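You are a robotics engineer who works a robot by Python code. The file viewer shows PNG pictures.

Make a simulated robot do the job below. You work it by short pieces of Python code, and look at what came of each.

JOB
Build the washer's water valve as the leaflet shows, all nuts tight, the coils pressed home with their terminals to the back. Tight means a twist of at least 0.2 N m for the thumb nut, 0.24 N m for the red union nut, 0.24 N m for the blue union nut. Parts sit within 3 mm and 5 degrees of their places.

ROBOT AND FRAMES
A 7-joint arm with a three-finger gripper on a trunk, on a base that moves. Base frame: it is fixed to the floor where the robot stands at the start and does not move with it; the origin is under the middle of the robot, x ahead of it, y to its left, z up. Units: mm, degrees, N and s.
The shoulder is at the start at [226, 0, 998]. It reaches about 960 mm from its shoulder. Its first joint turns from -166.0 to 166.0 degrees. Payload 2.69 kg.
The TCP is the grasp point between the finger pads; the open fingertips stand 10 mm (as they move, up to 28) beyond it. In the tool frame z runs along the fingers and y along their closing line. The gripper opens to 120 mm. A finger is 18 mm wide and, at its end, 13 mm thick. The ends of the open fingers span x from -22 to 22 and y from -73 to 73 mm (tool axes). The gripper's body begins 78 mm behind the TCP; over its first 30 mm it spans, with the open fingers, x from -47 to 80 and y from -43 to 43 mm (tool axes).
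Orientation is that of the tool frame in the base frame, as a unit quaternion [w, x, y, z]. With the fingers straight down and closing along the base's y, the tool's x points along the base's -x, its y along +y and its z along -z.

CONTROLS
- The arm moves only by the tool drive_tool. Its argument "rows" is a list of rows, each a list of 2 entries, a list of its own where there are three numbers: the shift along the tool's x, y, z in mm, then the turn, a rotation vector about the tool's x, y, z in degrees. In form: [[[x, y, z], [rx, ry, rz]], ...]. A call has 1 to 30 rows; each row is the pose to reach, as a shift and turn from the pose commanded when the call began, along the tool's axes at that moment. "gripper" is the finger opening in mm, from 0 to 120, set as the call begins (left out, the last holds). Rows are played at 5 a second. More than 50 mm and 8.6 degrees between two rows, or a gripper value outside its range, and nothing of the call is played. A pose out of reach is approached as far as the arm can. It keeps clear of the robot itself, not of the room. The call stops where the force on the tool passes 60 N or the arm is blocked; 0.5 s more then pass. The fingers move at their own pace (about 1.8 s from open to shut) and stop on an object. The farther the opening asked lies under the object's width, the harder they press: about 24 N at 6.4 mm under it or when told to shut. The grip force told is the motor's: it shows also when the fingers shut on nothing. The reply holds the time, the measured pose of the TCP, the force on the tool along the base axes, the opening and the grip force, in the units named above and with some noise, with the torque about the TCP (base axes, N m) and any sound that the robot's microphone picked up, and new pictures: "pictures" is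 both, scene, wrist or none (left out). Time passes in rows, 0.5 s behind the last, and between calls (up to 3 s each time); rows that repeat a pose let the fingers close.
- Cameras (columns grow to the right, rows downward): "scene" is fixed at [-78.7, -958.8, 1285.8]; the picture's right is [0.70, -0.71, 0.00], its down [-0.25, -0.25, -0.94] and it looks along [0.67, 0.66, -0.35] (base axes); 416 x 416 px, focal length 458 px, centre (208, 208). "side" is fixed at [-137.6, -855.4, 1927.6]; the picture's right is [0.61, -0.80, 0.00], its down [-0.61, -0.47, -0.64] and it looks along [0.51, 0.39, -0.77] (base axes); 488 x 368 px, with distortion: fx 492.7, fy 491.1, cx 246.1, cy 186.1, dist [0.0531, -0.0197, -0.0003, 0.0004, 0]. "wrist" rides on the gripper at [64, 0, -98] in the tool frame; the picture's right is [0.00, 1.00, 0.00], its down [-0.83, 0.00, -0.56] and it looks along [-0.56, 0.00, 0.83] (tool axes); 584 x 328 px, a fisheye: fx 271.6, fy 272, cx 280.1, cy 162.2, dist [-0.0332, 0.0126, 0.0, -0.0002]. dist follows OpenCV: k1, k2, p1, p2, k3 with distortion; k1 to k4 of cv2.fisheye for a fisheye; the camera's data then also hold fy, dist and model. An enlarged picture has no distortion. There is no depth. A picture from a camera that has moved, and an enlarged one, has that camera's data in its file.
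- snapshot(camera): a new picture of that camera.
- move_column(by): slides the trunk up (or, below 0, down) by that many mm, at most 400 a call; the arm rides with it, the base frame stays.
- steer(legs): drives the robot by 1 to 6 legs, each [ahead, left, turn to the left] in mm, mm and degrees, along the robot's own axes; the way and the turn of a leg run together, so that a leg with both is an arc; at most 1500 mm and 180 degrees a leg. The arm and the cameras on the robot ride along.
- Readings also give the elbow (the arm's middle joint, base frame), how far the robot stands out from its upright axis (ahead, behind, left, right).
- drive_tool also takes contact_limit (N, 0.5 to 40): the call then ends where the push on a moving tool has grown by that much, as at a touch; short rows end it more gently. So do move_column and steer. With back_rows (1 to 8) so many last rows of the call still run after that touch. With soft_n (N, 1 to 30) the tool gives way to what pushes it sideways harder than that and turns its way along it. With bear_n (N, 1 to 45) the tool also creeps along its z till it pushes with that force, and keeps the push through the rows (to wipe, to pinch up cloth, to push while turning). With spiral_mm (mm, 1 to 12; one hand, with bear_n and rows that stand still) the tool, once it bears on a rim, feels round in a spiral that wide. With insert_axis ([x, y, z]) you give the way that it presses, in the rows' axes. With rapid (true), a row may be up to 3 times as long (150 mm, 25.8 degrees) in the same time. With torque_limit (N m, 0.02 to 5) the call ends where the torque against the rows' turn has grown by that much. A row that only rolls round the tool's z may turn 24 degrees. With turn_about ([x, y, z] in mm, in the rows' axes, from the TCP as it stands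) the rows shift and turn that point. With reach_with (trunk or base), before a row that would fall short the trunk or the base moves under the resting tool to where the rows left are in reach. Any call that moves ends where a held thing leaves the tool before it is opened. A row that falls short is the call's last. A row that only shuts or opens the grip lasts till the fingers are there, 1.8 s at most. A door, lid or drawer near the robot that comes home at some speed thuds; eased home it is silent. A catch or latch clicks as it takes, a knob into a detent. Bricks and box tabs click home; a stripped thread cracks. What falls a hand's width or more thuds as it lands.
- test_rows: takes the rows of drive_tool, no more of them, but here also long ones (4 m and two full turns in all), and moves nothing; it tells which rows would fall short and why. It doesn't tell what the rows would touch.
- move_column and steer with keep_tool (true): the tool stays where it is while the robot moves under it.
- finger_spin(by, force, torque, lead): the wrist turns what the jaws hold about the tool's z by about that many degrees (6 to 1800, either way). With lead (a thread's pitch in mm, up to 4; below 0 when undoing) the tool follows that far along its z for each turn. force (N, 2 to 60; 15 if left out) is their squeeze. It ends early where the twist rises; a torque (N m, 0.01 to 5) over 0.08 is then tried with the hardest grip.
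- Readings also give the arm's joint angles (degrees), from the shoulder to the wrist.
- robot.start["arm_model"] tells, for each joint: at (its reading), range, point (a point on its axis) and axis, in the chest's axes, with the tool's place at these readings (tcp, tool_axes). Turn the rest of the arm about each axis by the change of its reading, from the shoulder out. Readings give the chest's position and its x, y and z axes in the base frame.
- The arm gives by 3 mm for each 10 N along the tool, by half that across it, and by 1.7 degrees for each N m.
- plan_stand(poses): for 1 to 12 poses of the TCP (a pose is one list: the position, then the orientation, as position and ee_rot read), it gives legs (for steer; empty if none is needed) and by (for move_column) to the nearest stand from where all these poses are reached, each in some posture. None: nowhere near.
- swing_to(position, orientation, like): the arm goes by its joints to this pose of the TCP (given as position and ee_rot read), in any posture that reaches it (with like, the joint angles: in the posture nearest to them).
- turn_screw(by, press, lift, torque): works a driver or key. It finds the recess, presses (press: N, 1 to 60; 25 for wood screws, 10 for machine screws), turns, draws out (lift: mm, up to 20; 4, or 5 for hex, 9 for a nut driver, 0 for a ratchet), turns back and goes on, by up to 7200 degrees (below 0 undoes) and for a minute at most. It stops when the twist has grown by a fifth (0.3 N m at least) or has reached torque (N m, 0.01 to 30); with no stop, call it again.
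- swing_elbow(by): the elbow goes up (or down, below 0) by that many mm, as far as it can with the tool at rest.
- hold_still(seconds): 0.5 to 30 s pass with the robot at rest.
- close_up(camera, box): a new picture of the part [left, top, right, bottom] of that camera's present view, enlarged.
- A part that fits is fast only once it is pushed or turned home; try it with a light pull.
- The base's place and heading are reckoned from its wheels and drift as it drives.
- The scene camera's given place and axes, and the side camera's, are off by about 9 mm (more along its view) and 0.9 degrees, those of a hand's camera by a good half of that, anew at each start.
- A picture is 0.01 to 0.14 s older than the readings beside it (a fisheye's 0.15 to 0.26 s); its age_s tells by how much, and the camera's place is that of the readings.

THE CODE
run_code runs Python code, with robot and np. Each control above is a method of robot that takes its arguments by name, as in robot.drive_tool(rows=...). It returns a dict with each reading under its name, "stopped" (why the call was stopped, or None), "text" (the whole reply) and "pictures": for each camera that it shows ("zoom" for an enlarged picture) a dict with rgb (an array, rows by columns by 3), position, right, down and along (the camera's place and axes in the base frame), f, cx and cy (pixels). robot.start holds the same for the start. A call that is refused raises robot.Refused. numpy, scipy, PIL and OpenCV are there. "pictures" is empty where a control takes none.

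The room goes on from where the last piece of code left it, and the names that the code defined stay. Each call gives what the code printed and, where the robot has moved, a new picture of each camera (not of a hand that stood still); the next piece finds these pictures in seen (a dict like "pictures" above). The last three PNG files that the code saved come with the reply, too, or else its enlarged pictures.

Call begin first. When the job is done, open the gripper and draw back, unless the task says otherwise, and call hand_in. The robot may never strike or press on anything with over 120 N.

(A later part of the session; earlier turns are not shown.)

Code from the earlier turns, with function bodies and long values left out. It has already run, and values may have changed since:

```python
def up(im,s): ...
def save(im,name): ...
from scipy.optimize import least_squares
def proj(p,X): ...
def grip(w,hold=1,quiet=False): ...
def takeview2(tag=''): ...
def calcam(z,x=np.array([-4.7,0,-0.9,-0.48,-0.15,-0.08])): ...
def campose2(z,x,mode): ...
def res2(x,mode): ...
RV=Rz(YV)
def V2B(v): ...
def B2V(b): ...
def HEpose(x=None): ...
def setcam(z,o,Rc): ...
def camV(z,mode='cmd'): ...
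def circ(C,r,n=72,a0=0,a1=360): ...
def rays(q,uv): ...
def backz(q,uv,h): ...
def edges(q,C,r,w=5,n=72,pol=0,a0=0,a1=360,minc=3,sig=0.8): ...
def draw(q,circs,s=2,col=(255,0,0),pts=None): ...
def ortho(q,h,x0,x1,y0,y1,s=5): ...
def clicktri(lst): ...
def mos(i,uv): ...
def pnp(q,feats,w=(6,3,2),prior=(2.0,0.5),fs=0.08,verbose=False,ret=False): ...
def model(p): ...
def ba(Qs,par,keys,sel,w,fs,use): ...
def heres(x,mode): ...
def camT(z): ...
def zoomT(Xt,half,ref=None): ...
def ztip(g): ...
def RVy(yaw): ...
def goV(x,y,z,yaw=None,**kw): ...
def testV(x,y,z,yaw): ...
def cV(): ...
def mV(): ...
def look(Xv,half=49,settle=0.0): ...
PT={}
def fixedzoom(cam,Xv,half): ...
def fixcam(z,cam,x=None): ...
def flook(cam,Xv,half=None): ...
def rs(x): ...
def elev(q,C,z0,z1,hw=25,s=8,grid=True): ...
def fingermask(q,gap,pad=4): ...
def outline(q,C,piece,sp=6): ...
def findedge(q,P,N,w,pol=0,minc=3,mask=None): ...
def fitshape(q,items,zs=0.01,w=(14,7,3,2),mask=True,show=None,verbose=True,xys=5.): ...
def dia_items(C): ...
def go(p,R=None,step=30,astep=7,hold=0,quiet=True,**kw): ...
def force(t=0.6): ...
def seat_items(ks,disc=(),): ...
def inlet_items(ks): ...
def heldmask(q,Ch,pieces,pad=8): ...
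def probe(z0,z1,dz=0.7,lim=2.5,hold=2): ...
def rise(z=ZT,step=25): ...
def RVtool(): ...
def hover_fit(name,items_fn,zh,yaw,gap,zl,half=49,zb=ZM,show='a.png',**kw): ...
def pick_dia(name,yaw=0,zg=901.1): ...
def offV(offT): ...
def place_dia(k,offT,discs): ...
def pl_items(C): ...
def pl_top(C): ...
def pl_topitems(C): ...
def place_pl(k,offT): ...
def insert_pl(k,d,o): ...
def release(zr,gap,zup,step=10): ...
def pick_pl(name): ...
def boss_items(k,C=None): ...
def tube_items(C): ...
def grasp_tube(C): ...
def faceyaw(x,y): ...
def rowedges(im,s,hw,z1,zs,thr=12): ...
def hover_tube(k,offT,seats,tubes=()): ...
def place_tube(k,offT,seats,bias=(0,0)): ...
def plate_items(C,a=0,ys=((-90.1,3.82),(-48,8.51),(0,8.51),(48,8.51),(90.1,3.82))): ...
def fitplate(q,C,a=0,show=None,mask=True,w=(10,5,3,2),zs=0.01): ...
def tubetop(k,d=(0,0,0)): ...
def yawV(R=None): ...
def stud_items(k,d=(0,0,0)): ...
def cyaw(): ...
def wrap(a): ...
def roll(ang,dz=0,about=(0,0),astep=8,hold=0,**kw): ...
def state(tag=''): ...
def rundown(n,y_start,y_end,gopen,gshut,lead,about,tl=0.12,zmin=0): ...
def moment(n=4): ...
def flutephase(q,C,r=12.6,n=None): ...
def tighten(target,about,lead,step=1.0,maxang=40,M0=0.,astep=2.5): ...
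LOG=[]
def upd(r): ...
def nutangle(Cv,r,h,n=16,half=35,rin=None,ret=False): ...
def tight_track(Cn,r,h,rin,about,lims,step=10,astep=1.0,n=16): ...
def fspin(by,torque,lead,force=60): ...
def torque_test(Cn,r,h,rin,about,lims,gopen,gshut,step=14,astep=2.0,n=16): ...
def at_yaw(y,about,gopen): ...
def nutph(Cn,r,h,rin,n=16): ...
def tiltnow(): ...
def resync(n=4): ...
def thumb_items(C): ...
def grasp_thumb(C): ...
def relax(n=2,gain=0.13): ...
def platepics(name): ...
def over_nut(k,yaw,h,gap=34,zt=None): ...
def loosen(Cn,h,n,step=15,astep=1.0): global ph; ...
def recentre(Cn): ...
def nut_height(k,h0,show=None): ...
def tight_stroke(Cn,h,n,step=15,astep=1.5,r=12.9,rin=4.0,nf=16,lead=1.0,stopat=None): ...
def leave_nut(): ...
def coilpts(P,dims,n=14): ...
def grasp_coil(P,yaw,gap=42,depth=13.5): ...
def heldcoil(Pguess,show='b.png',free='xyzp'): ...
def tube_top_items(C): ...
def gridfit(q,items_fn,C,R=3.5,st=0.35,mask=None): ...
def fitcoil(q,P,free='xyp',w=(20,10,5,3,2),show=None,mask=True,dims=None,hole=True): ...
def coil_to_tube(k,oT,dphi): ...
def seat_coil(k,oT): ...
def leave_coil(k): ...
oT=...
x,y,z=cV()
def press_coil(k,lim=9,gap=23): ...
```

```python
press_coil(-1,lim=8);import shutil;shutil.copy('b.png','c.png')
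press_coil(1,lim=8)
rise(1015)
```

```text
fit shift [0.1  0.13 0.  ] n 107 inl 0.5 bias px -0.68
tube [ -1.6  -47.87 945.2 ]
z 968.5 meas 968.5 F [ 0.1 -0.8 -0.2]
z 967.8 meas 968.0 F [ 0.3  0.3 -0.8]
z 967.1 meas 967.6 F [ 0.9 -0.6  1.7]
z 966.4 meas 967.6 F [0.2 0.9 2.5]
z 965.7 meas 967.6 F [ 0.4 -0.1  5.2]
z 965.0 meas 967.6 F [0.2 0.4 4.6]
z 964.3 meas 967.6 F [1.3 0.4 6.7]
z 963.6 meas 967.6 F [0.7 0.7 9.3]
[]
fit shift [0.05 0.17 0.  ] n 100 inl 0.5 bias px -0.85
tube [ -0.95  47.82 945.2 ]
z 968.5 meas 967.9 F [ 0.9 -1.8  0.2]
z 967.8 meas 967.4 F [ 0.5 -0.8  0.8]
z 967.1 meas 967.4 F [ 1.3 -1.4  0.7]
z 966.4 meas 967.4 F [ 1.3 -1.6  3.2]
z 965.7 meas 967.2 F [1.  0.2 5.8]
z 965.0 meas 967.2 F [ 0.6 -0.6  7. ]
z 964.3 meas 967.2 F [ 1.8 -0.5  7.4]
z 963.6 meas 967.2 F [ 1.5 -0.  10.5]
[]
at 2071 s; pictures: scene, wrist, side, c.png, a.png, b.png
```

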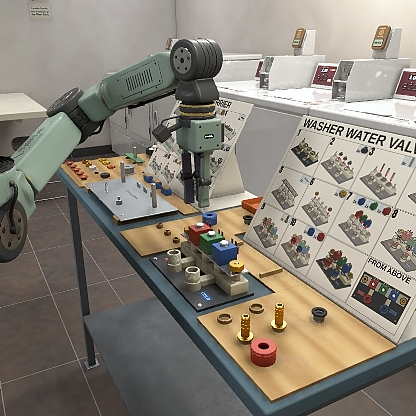

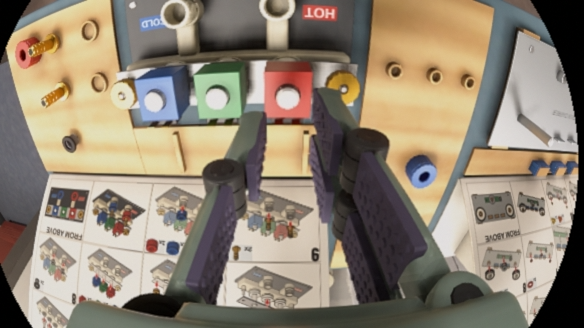

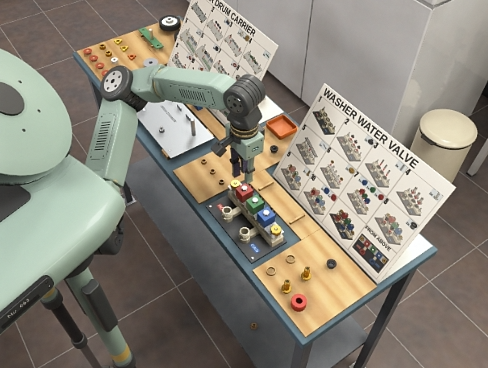

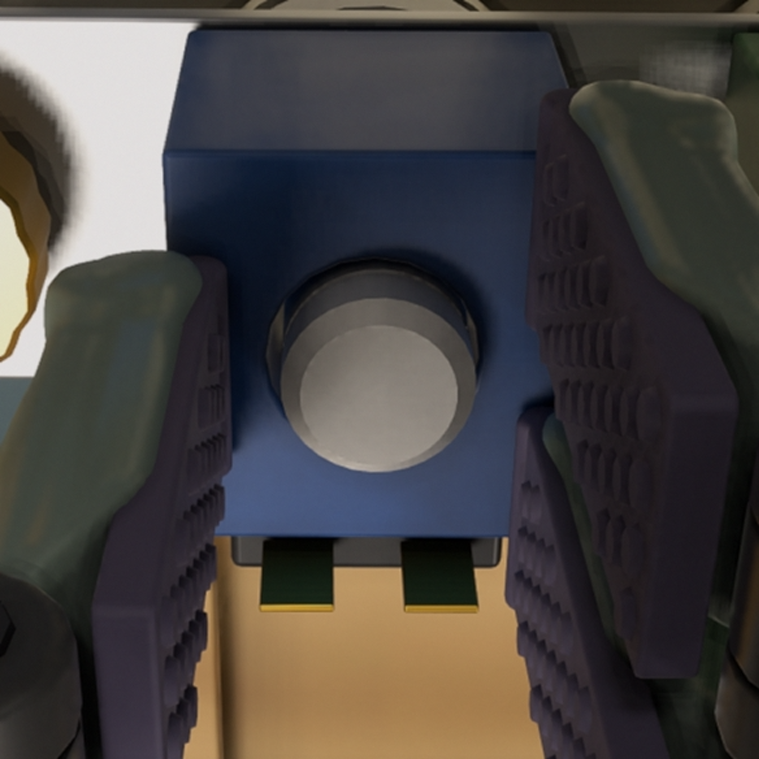

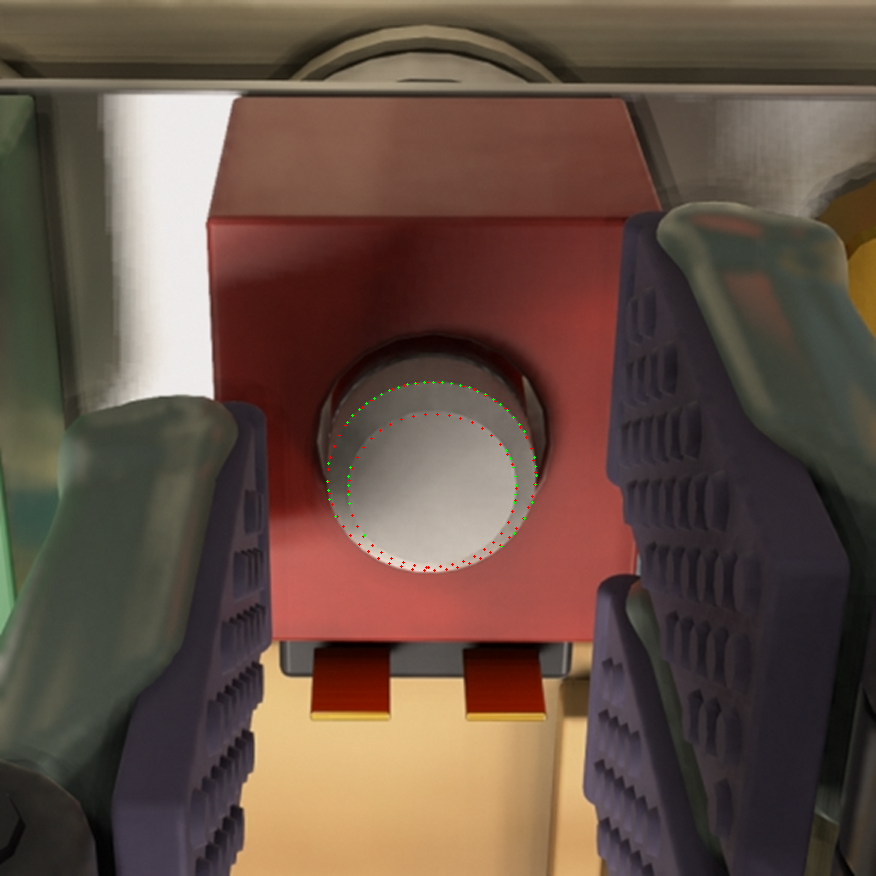

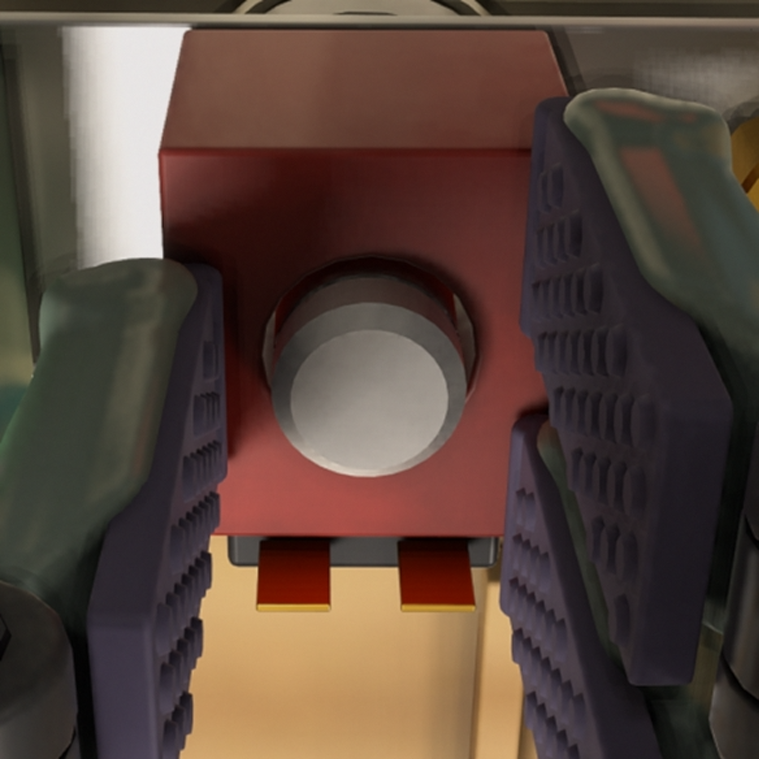

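```python
def str_items(C): return [(C+[0,0,0],[(12.0,-3.3),(12.0,-0.5),(11.5,0)],0),(C,[(6.9,0)],0)]
p=PT['s2'];goV(p[0],p[1],1015,0,gripper=33);goV(p[0],p[1],925,step=15,contact_limit=5)
q=look([p[0],p[1],876],35,1.2);C=gridfit(q,str_items,[p[0],p[1],881.3]);Cs=C+fitshape(q,str_items(C),w=(6,4,2),zs=2,show='a.png');print(Cs)
qs=flook('scene',(p[0],p[1],880));save(elev(qs,(Cs[0],Cs[1],0),858,905,25,14),'b.png')
```

```text
fit shift [-1.06  0.26  3.02] n 145 inl 0.9 bias px 0.06
[  65.93 -226.71  884.32]
at 2079 s; pictures: scene, wrist, side, a.png, b.png
```

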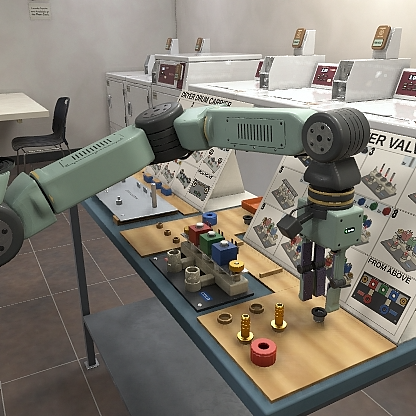

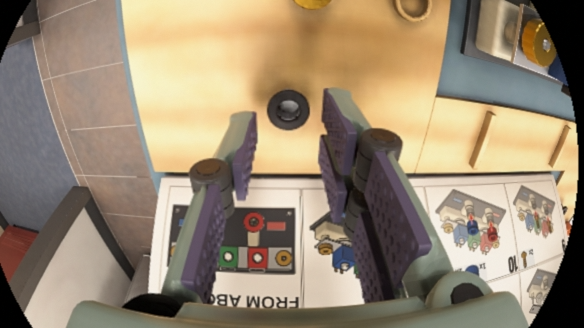

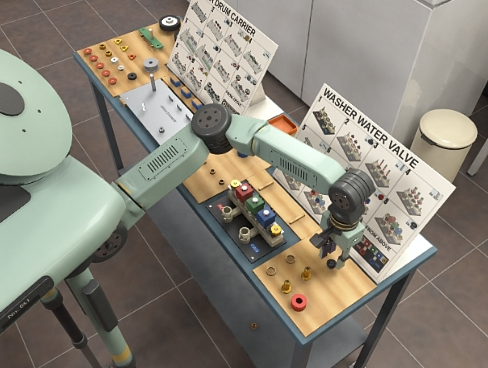

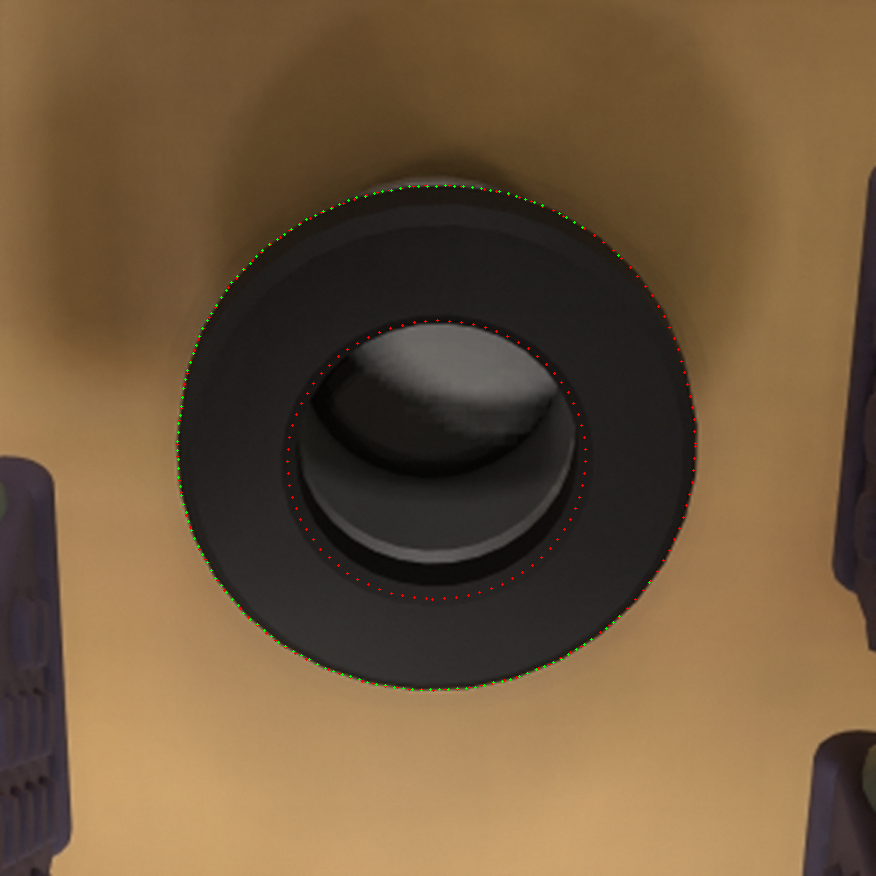

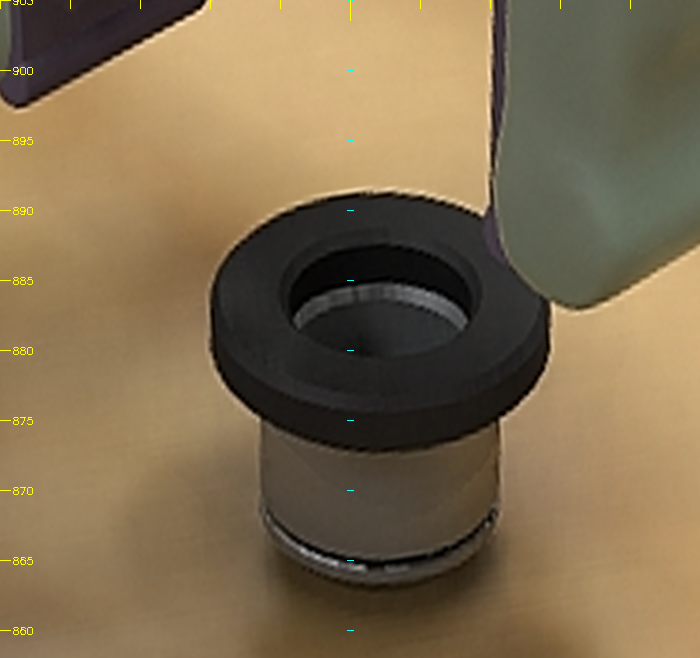

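```python
def str_items(C): return [(C+[0,0,0],[(12.15,-3.0),(12.15,-0.6),(11.6,0)],0)]
def fit2(qa,qb,items_fn,C,w=(6,3,2),maskb=None):
    C=np.array(C,float)
    for ww in w:
        D=[]
        for q,m in((qa,fingermask(qa,qa['gap'])),(qb,maskb)):
            for c,pc,pol in items_fn(C):
                X,N=outline(q,np.array(c,float),pc);E,ok=findedge(q,proj(q,X),N,ww,pol,mask=m);D.append((q,X[ok],N[ok],E[ok]))
        s=least_squares(lambda d:np.concatenate([((proj(q,X+d)-E)*N).sum(1) for q,X,N,E in D]),np.zeros(3),loss='cauchy',f_scale=max(.7,ww/4));C=C+s.x
    print('stereo',C.round(2),'inl',(abs(s.fun)<1).mean().round(2));return C
C=np.array([67.2,-226.7,881.6]);C=C+fitshape(q,str_items(C),w=(10,6,3,2));print(C)
print(fit2(q,qs,str_items,C,w=(16,8,4,2)))
def grasp_str(C,yaw=0,gap=32,depth=4.6):
    zt=C[2]-depth+28;o=offV(np.array([0,0.3,0]))
    r=goV(C[0]-o[0],C[1]-o[1],zt,yaw,step=5,gripper=gap,contact_limit=3)
    q=look([C[0],C[1],C[2]-2],35,1.2);C=C+fitshape(q,str_items(C),w=(20,10,5,3,2),show='a.png');print(C)
    goV(C[0]-o[0],C[1]-o[1],zt,step=3);grip(27,3,quiet=True);grip(20,4,quiet=True);state('gripped')
    goV(C[0]-o[0],C[1]-o[1],zt+25,step=5)
    Ch=C+[0,0,25];q=look([C[0],C[1],Ch[2]-2],35,1.2);Ch=Ch+fitshape(q,str_items(Ch),w=(14,7,3,2),show='b.png',mask=None)
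    oT=RVtool().T@(Ch-cV());print('in tool',oT.round(2));state()
    return oT,Ch
oS,Ch=grasp_str(C)
save(elev(flook('scene',Ch),Ch,Ch[2]-25,Ch[2]+20,30,12),'c.png')
```

```text
fit shift [-0.9   0.06  1.8 ] n 180 inl 1.0 bias px 0.0
[  66.3  -226.64  883.4 ]
stereo [  66.3  -226.64  883.4 ] inl 0.96
[  66.3  -226.64  883.4 ]
fit shift [-0.34 -0.31 -0.51] n 197 inl 1.0 bias px 0.01
[  65.96 -226.96  882.89]
gripped yaw -0.1 cmd z 906.8 meas z 907.4 F [-0.6  0.5 -0.8] M [0.02, -0.02, 0.0] gap 22.6 gf 6.6 q7 100.5
fit shift [-0.31  0.07  0.  ] n 164 inl 0.91 bias px -0.18
in tool [ 0.31  0.37 23.91]
 yaw -0.1 cmd z 931.8 meas z 930.1 F [-0.1 -0.6  0.3] M [-0.04, -0.01, -0.01] gap 22.6 gf 7.3 q7 101.3
at 2087 s; pictures: scene, wrist, side, a.png, b.png, c.png
```

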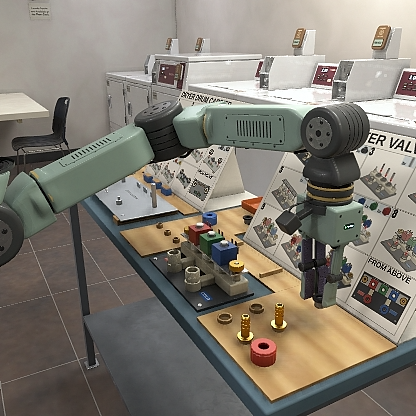

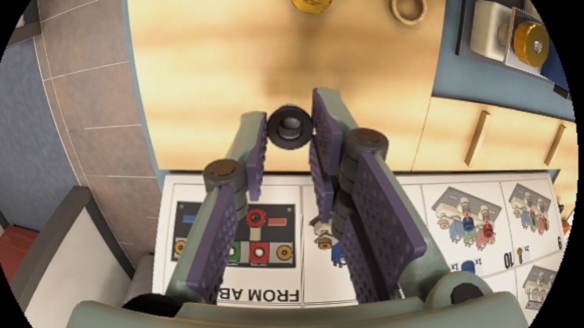

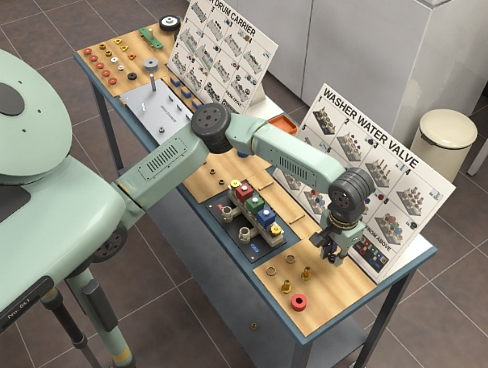

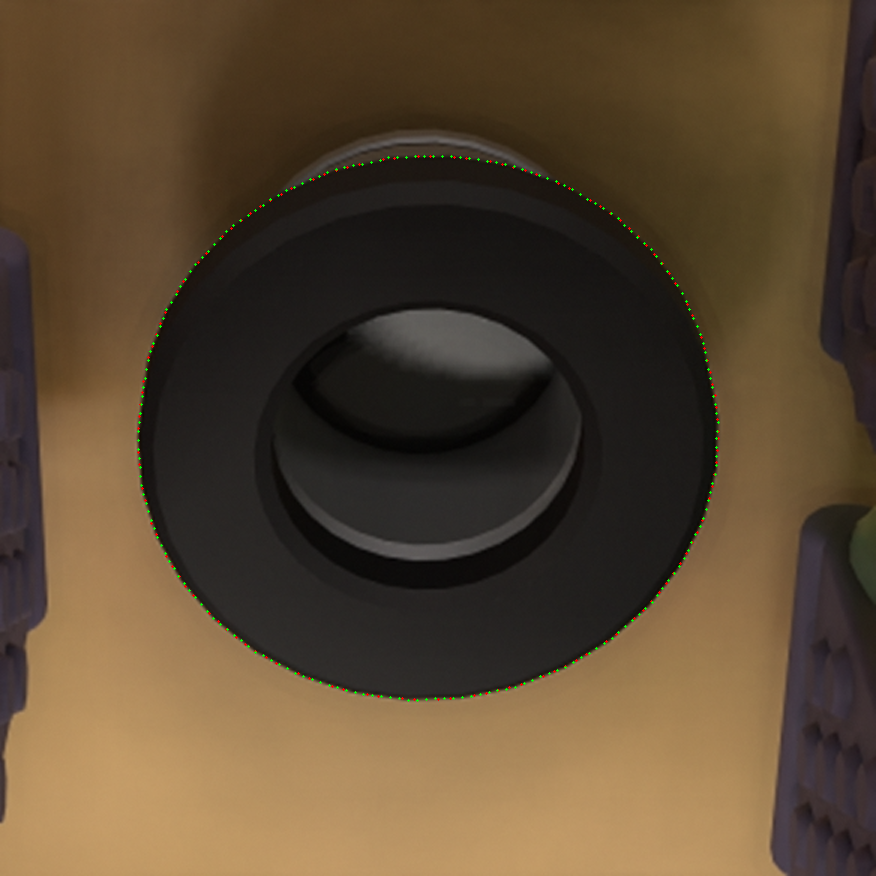

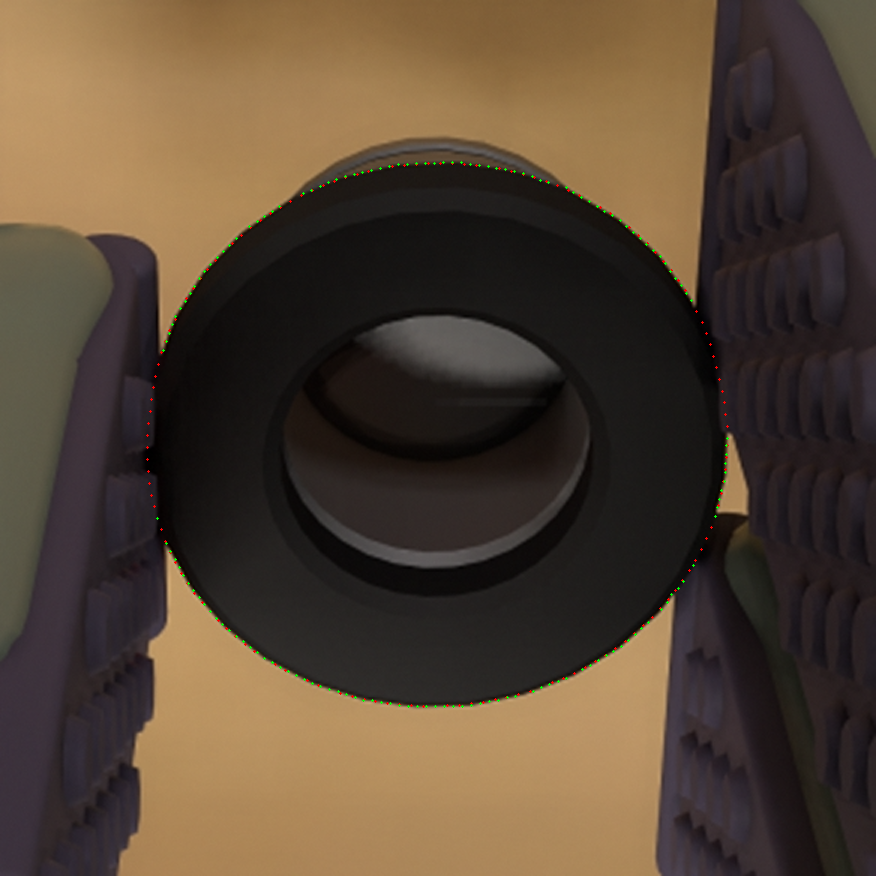

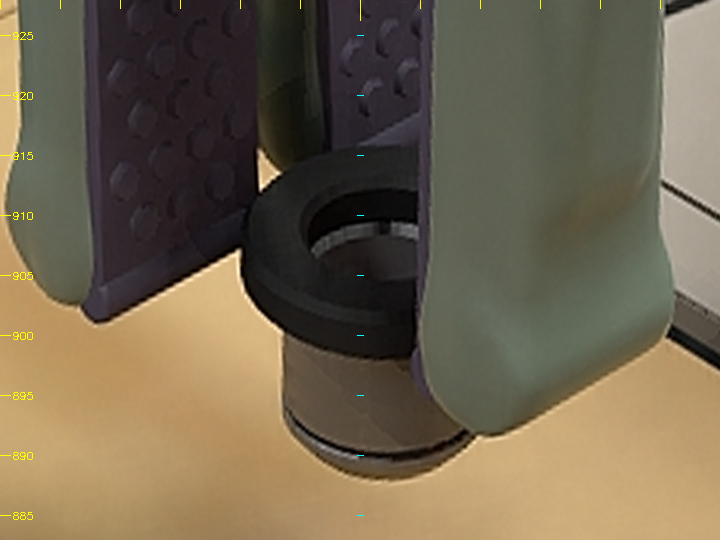

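```python
def inl_items(C): return [(C,[(9.65,0)],0)]
def over_inlet(k,oT,zb,pieces,off=12,zh=None,yaw=0):
    """zb: how far the held part's bottom hangs under the TCP"""
    rise(1020);goV(-59.6+off,40*k,1020,yaw);goV(-59.6+off,40*k,zh or 903+zb+14,step=12,contact_limit=4)
    q=look([-59.6,40*k,900],38,1.2);m=heldmask(q,cV()+offV(oT),pieces)
    C=gridfit(q,inl_items,[-60.5,40*k,902.93],mask=m);I=C+fitshape(q,inl_items(C),w=(4,3,2),mask=m,show='a.png');print('inlet',I)
    o=offV(oT);goV(I[0]-o[0],I[1]-o[1],903+zb+3.5,step=5,contact_limit=3);upd(robot.hold_still(seconds=1))
    im=elev(flook('scene',(-59.6,40*k,908)),(-59.6,40*k,0),880,935,28,14);save(im,'b.png');state()
    return I,im
oS=np.array([0.0,0.35,24.6])
I,im=over_inlet(-1,oS,39.8,[[(12.2,0),(12.2,-3),(8.5,-15)]])
rowedges(im,14,28,935,[919,917,912,910,908,900,897,894],8)
```

```text
fit shift [-0.03 -0.13  0.  ] n 79 inl 0.58 bias px -0.34
inlet [-61.58 -39.43 902.93]
 yaw 0.0 cmd z 946.3 meas z 945.1 F [ 0.5 -0.2 -0.1] M [-0.02, -0.04, -0.04] gap 22.6 gf 6.5 q7 93.0
919 [(np.float32(-25.82), 11), (np.float32(-25.35), 20), (np.float32(-24.61), 19), (np.float32(-20.58), 33), (np.float32(-20.14), 8), (np.float32(-19.67), 9), (np.float32(-13.31), 30), (np.float32(-12.91), 176), (np.float32(-12.34), 10), (np.float32(-3.12), 29), (np.float32(-2.65), 11), (np.float32(17.98), 25), (np.float32(18.4), 69), (np.float32(18.94), 29)]
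917 [(np.float32(-20.88), 31), (np.float32(-19.49), 15), (np.float32(-19.09), 57), (np.float32(-18.51), 37), (np.float32(-17.87), 8), (np.float32(-12.0), 79), (np.float32(-3.35), 67), (np.float32(-2.98), 23), (np.float32(18.86), 59), (np.float32(19.27), 18), (np.float32(21.25), 10), (np.float32(21.93), 9)]
912 [(np.float32(-19.08), 16), (np.float32(-18.72), 65), (np.float32(-18.34), 22), (np.float32(-9.39), 41), (np.float32(-8.99), 11), (np.float32(-3.2), 40), (np.float32(-2.83), 15), (np.float32(1.9), 8), (np.float32(18.18), 19), (np.float32(18.56), 18)]
910 [(np.float32(-27.11), 30), (np.float32(-26.88), 19), (np.float32(-26.68), 46), (np.float32(-26.46), 33), (np.float32(-26.29), 33), (np.float32(-26.14), 27), (np.float32(-26.0), 16), (np.float32(-25.77), 16), (np.float32(-25.63), 40), (np.float32(-19.15), 13), (np.float32(-18.77), 54), (np.float32(-9.42), 43), (np.float32(-2.64), 23), (np.float32(-2.09), 9), (np.float32(-0.25), 21), (np.float32(0.25), 20)]
908 [(np.float32(-19.22), 10), (np.float32(-18.76), 41), (np.float32(-18.21), 10), (np.float32(-12.69), 12), (np.float32(-9.16), 43), (np.float32(-1.46), 18), (np.float32(7.22), 23), (np.float32(7.66), 17), (np.float32(8.55), 15), (np.float32(9.09), 57), (np.float32(9.73), 24)]
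900 [(np.float32(-27.11), 34), (np.float32(-26.88), 23), (np.float32(-26.7), 20), (np.float32(-26.5), 27), (np.float32(-26.28), 31), (np.float32(-26.0), 30), (np.float32(-25.78), 19), (np.float32(-25.63), 45), (np.float32(-23.17), 11), (np.float32(-22.78), 9), (np.float32(-13.08), 22), (np.float32(-12.61), 18), (np.float32(-11.62), 8), (np.float32(-11.14), 20), (np.float32(-9.2), 17), (np.float32(-8.8), 11), (np.float32(-0.25), 21), (np.float32(0.25), 21), (np.float32(8.5), 71), (np.float32(10.88), 8), (np.float32(11.45), 15), (np.float32(11.98), 53), (np.float32(12.34), 91), (np.float32(12.69), 188), (np.float32(13.07), 27), (np.float32(16.44), 34), (np.float32(16.91), 13)]
897 [(np.float32(-13.1), 27), (np.float32(-12.76), 23), (np.float32(-12.43), 15), (np.float32(-11.47), 15), (np.float32(-10.94), 18), (np.float32(-8.69), 8), (np.float32(1.37), 8), (np.float32(4.0), 8), (np.float32(8.15), 12), (np.float32(9.34), 13), (np.float32(9.69), 9), (np.float32(10.24), 37), (np.float32(11.15), 41), (np.float32(12.09), 52), (np.float32(12.61), 184), (np.float32(13.0), 31), (np.float32(19.22), 18)]
894 [(np.float32(-13.17), 18), (np.float32(-12.64), 17), (np.float32(-12.13), 14), (np.float32(-10.64), 13), (np.float32(-10.0), 12), (np.float32(-9.3), 10), (np.float32(-5.73), 18), (np.float32(-4.0), 10), (np.float32(7.25), 8), (np.float32(9.28), 20), (np.float32(9.83), 20), (np.float32(10.23), 23), (np.float32(10.99), 10), (np.float32(11.41), 13), (np.float32(12.09), 22), (np.float32(12.69), 103), (np.float32(13.2), 22), (np.float32(21.87), 18)]
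at 2096 s; pictures: scene, wrist, side, a.png, b.png
```

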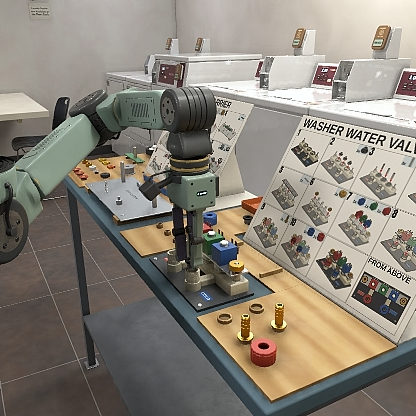

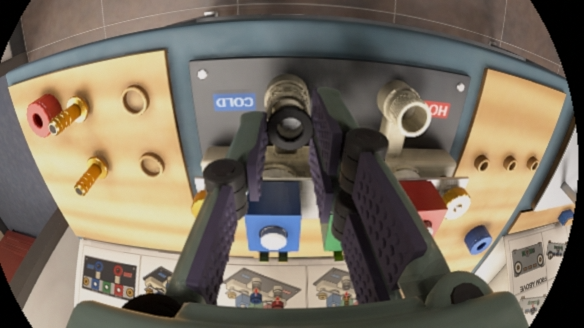

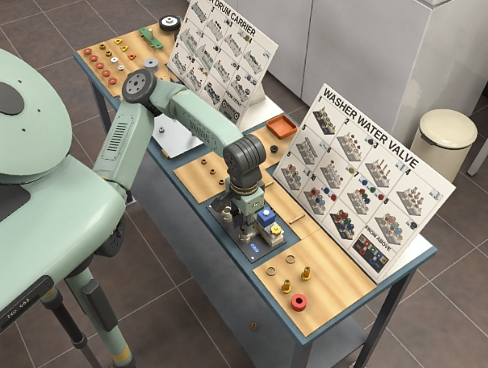

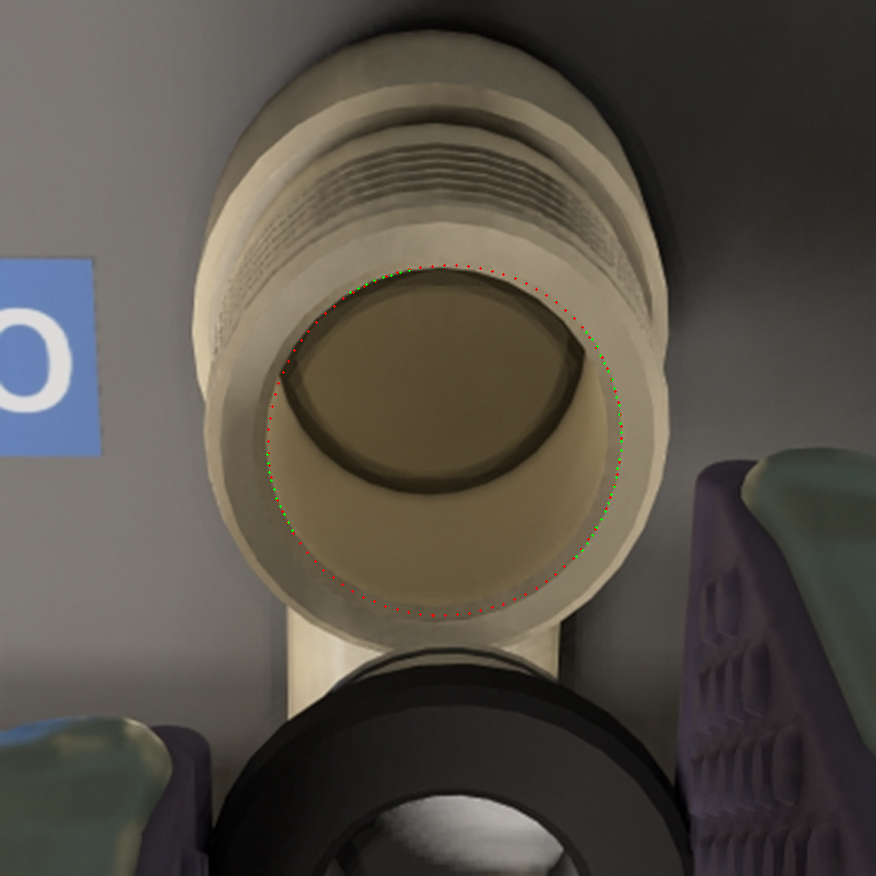

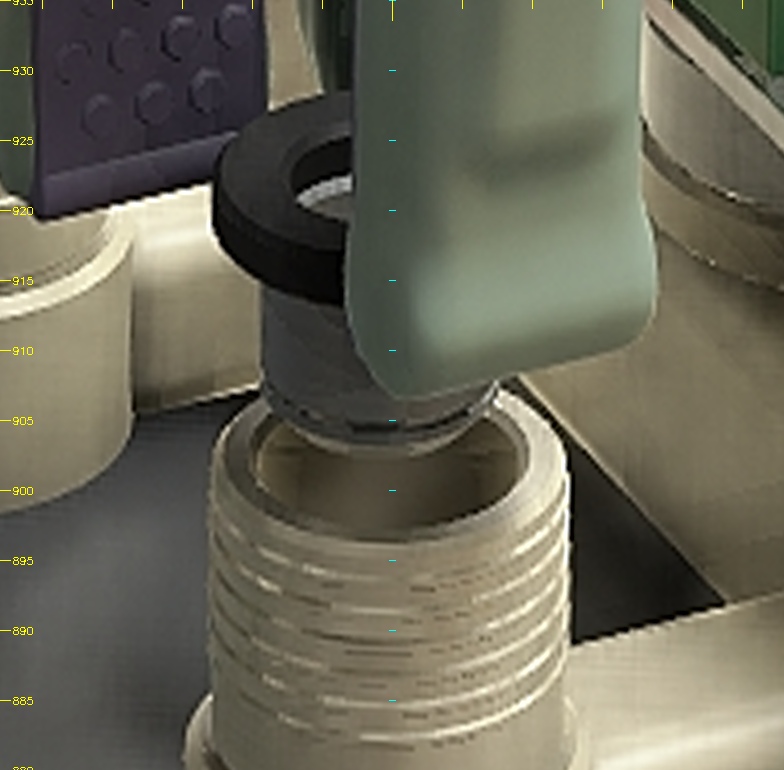

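```python
x,y,z=cV();goV(x+0.45,y-0.45,z,step=3)
zz,F=probe(944.5,934,1.5,lim=2.2)
if zz<935: zz,F=probe(933,928,0.6,lim=2.0)
q=look([-60,-40,904],38,1.0);save(up(q['rgb'],1.3),'a.png')
save(elev(flook('scene',(-59.6,-40,905)),(-59.6,-40,0),880,925,28,14),'b.png');state()
```

```text
z 944.5 meas 943.6 F [-0.8  0.6  0.2]
z 943.0 meas 941.6 F [ 0.2  0.4 -0.4]
z 941.5 meas 939.4 F [-0.6  1.   0.1]
z 940.0 meas 938.1 F [0.  0.5 0.2]
z 938.5 meas 937.5 F [0.2 1.2 0. ]
z 937.0 meas 935.4 F [-0.6  0.6  0.8]
z 935.5 meas 935.2 F [0.3 0.5 0.1]
z 934.0 meas 932.8 F [-0.9  0.9  0.5]
z 933.0 meas 933.1 F [0.3 0.5 0.3]
z 932.4 meas 933.1 F [ 0.6 -0.9 -0.4]
z 931.8 meas 930.6 F [ 0.7  0.8 -0.1]
z 931.2 meas 929.8 F [1.7 0.3 0.7]
z 930.6 meas 930.1 F [0.7 0.2 1. ]
z 930.0 meas 929.6 F [ 1.4 -0.3  2.2]
 yaw 0.0 cmd z 930.0 meas z 929.6 F [-0.1  0.2  2.8] M [-0.07, 0.0, -0.02] gap 22.6 gf 7.0 q7 92.6
at 2109 s; pictures: scene, wrist, side, a.png, b.png
```

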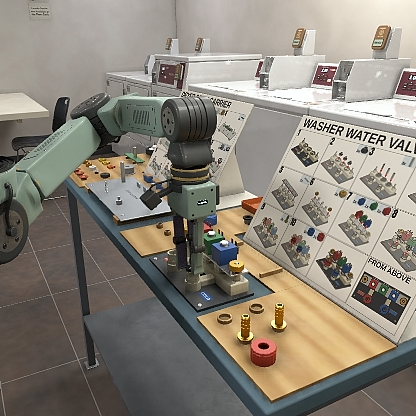

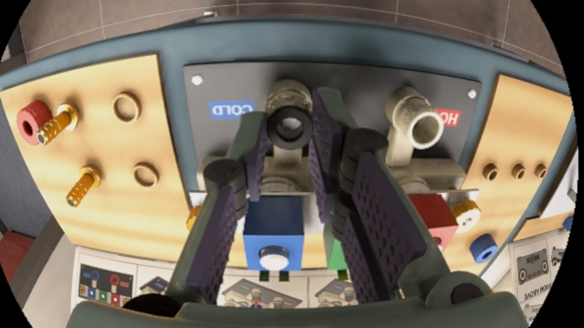

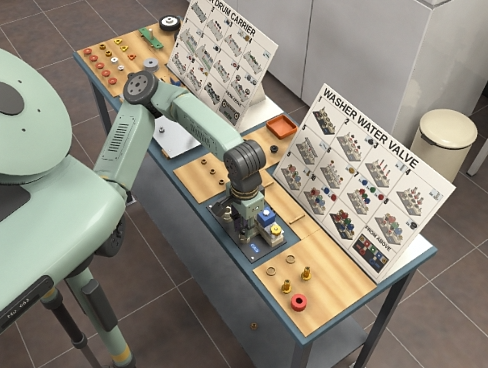

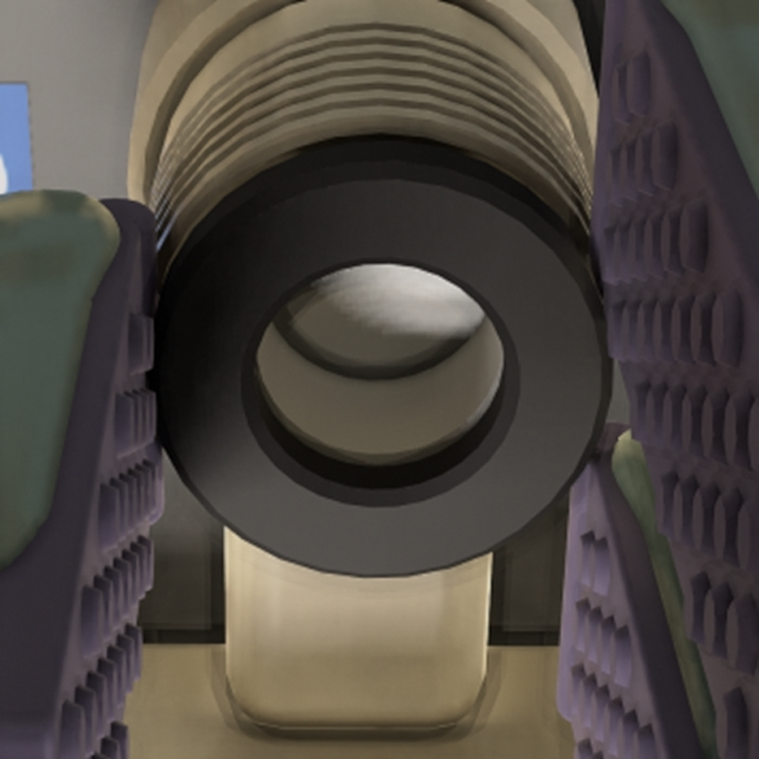

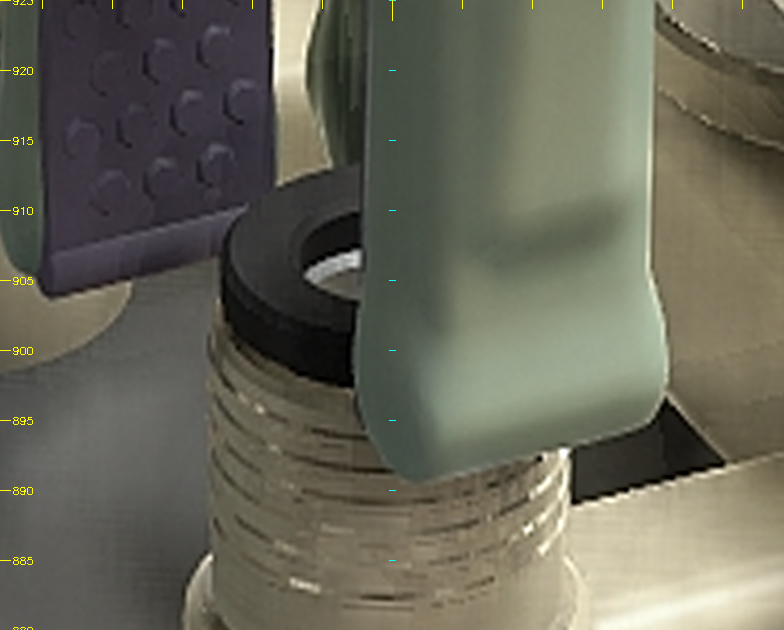

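```python
release(930.6,31,955,step=6)
q=look([-60,-40,904],38,1.0);C=np.array([-61,-39.9,906.]);print(C+fitshape(q,str_items(C),w=(20,10,5,2),show='c.png'))
rise(1015);goV(40,165,1015,0);p=PT['s1'];goV(p[0],p[1],1015,0,gripper=32,step=20,contact_limit=5)
save(elev(flook('scene',(-59.6,-40,900)),(-59.6,-40,0),880,925,28,14),'b.png')
goV(p[0],p[1],925,step=12,contact_limit=4)
q=look([p[0],p[1],878],35,1.2);C=gridfit(q,str_items,[p[0]-1.5,p[1],882.5]);Cs=C+fitshape(q,str_items(C),w=(6,4,2),zs=2,show='a.png');print(Cs)
```

```text
fit shift [-0.34  0.21  0.  ] n 149 inl 0.7 bias px -0.65
[-61.34 -39.69 906.  ]
fit shift [-0.11  0.08  0.6 ] n 152 inl 0.99 bias px 0.02
[185.35 164.48 883.1 ]
at 2128 s; pictures: scene, wrist, side, c.png, b.png, a.png
```

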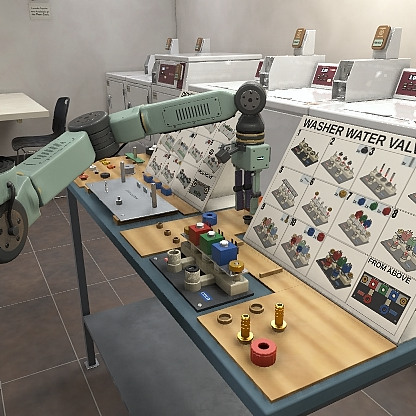

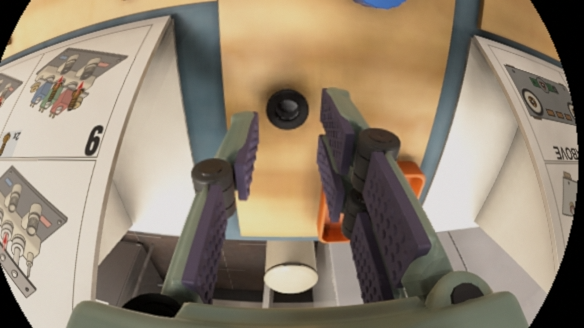

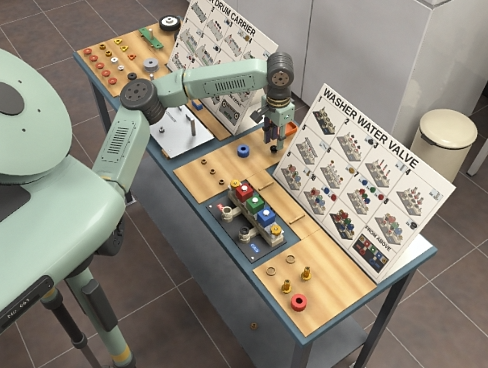

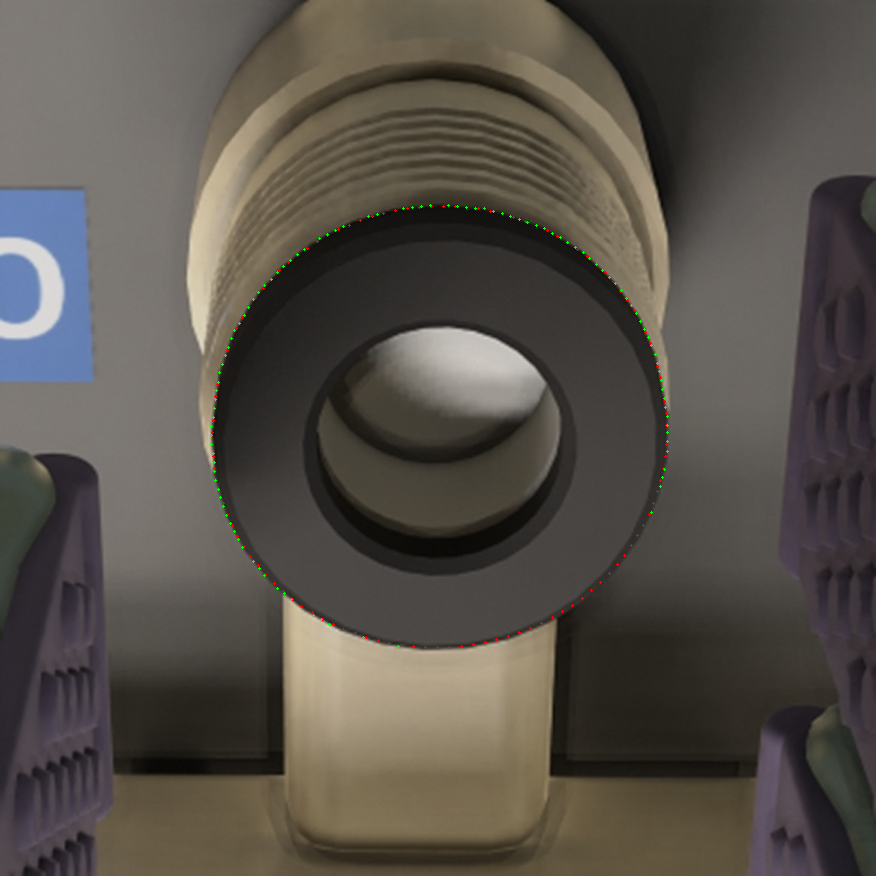

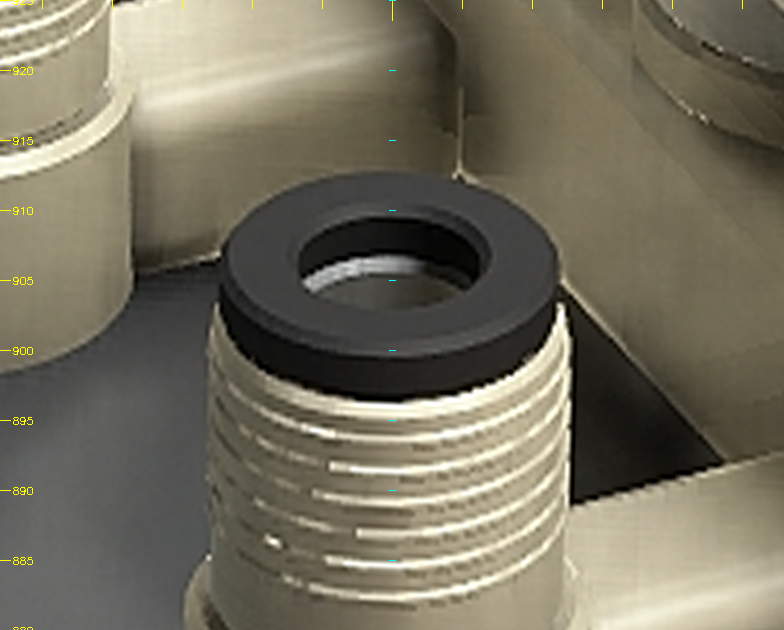

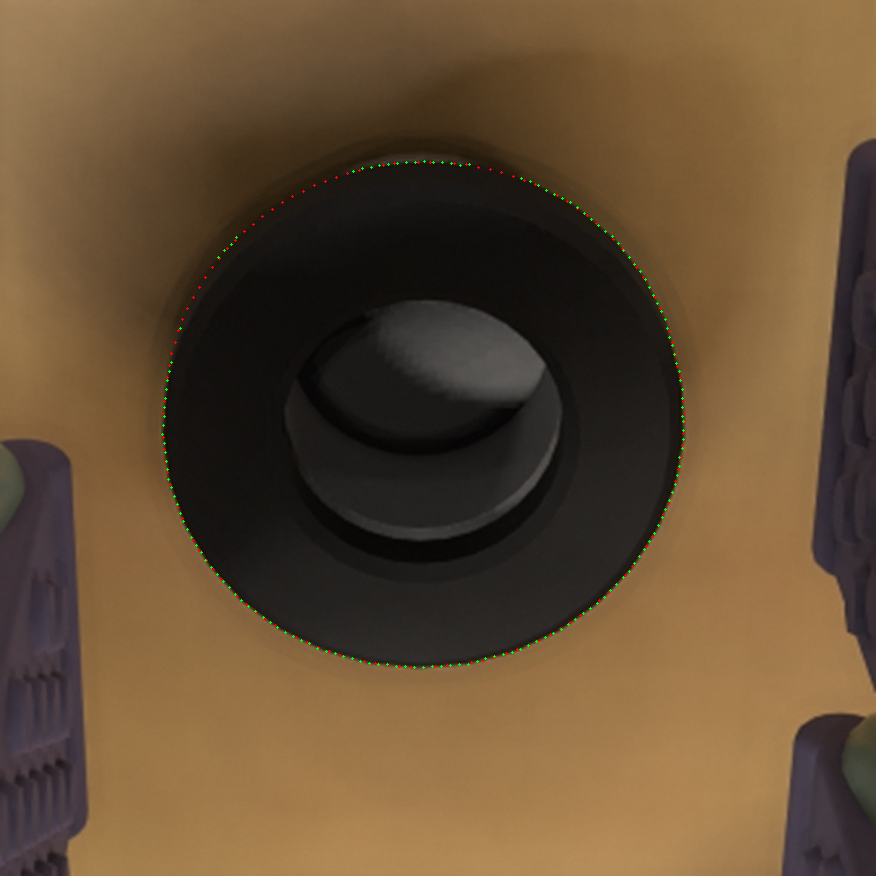

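```python
oS2,Ch=grasp_str(Cs,depth=4.8);shutil.copy('b.png','c.png')
x,y,z=cV();goV(x,y,1000,step=15);goV(60,160,1020)
oS2b=oS2+np.array([-0.3,0,0.7])
I,im=over_inlet(1,oS2b,39.8,[[(12.2,0),(12.2,-3),(8.5,-15)]])
rowedges(im,14,28,935,[920,911,898,895],30)
```

```text
fit shift [ 0.21 -0.93  0.  ] n 167 inl 0.96 bias px -0.23
[185.55 163.55 883.11]
gripped yaw -0.1 cmd z 906.3 meas z 905.9 F [1.  0.4 3.7] M [0.02, -0.03, -0.01] gap 23.1 gf 8.9 q7 143.3
fit shift [-0.03  0.39  0.  ] n 167 inl 0.93 bias px -0.28
in tool [ 0.03  0.69 23.2 ]
 yaw 0.0 cmd z 931.3 meas z 930.1 F [-0.7 -0.   0.1] M [0.0, 0.05, -0.04] gap 23.1 gf 8.7 q7 143.8
fit shift [-0.15 -0.04  0.  ] n 79 inl 0.66 bias px -0.47
inlet [-61.35  41.01 902.93]
 yaw -0.1 cmd z 946.3 meas z 946.4 F [ 0.9  0.9 -0.1] M [0.01, 0.0, 0.02] gap 23.1 gf 8.6 q7 105.0
920 [(np.float32(-26.69), 31), (np.float32(-25.62), 37), (np.float32(-12.69), 85), (np.float32(17.5), 42)]
911 [(np.float32(-9.45), 115)]
898 [(np.float32(12.2), 92), (np.float32(12.6), 181)]
895 [(np.float32(-27.11), 43), (np.float32(-26.2), 42), (np.float32(-25.65), 48), (np.float32(5.13), 48), (np.float32(12.05), 63), (np.float32(12.48), 147)]
at 2146 s; pictures: scene, wrist, side, c.png, a.png, b.png
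```

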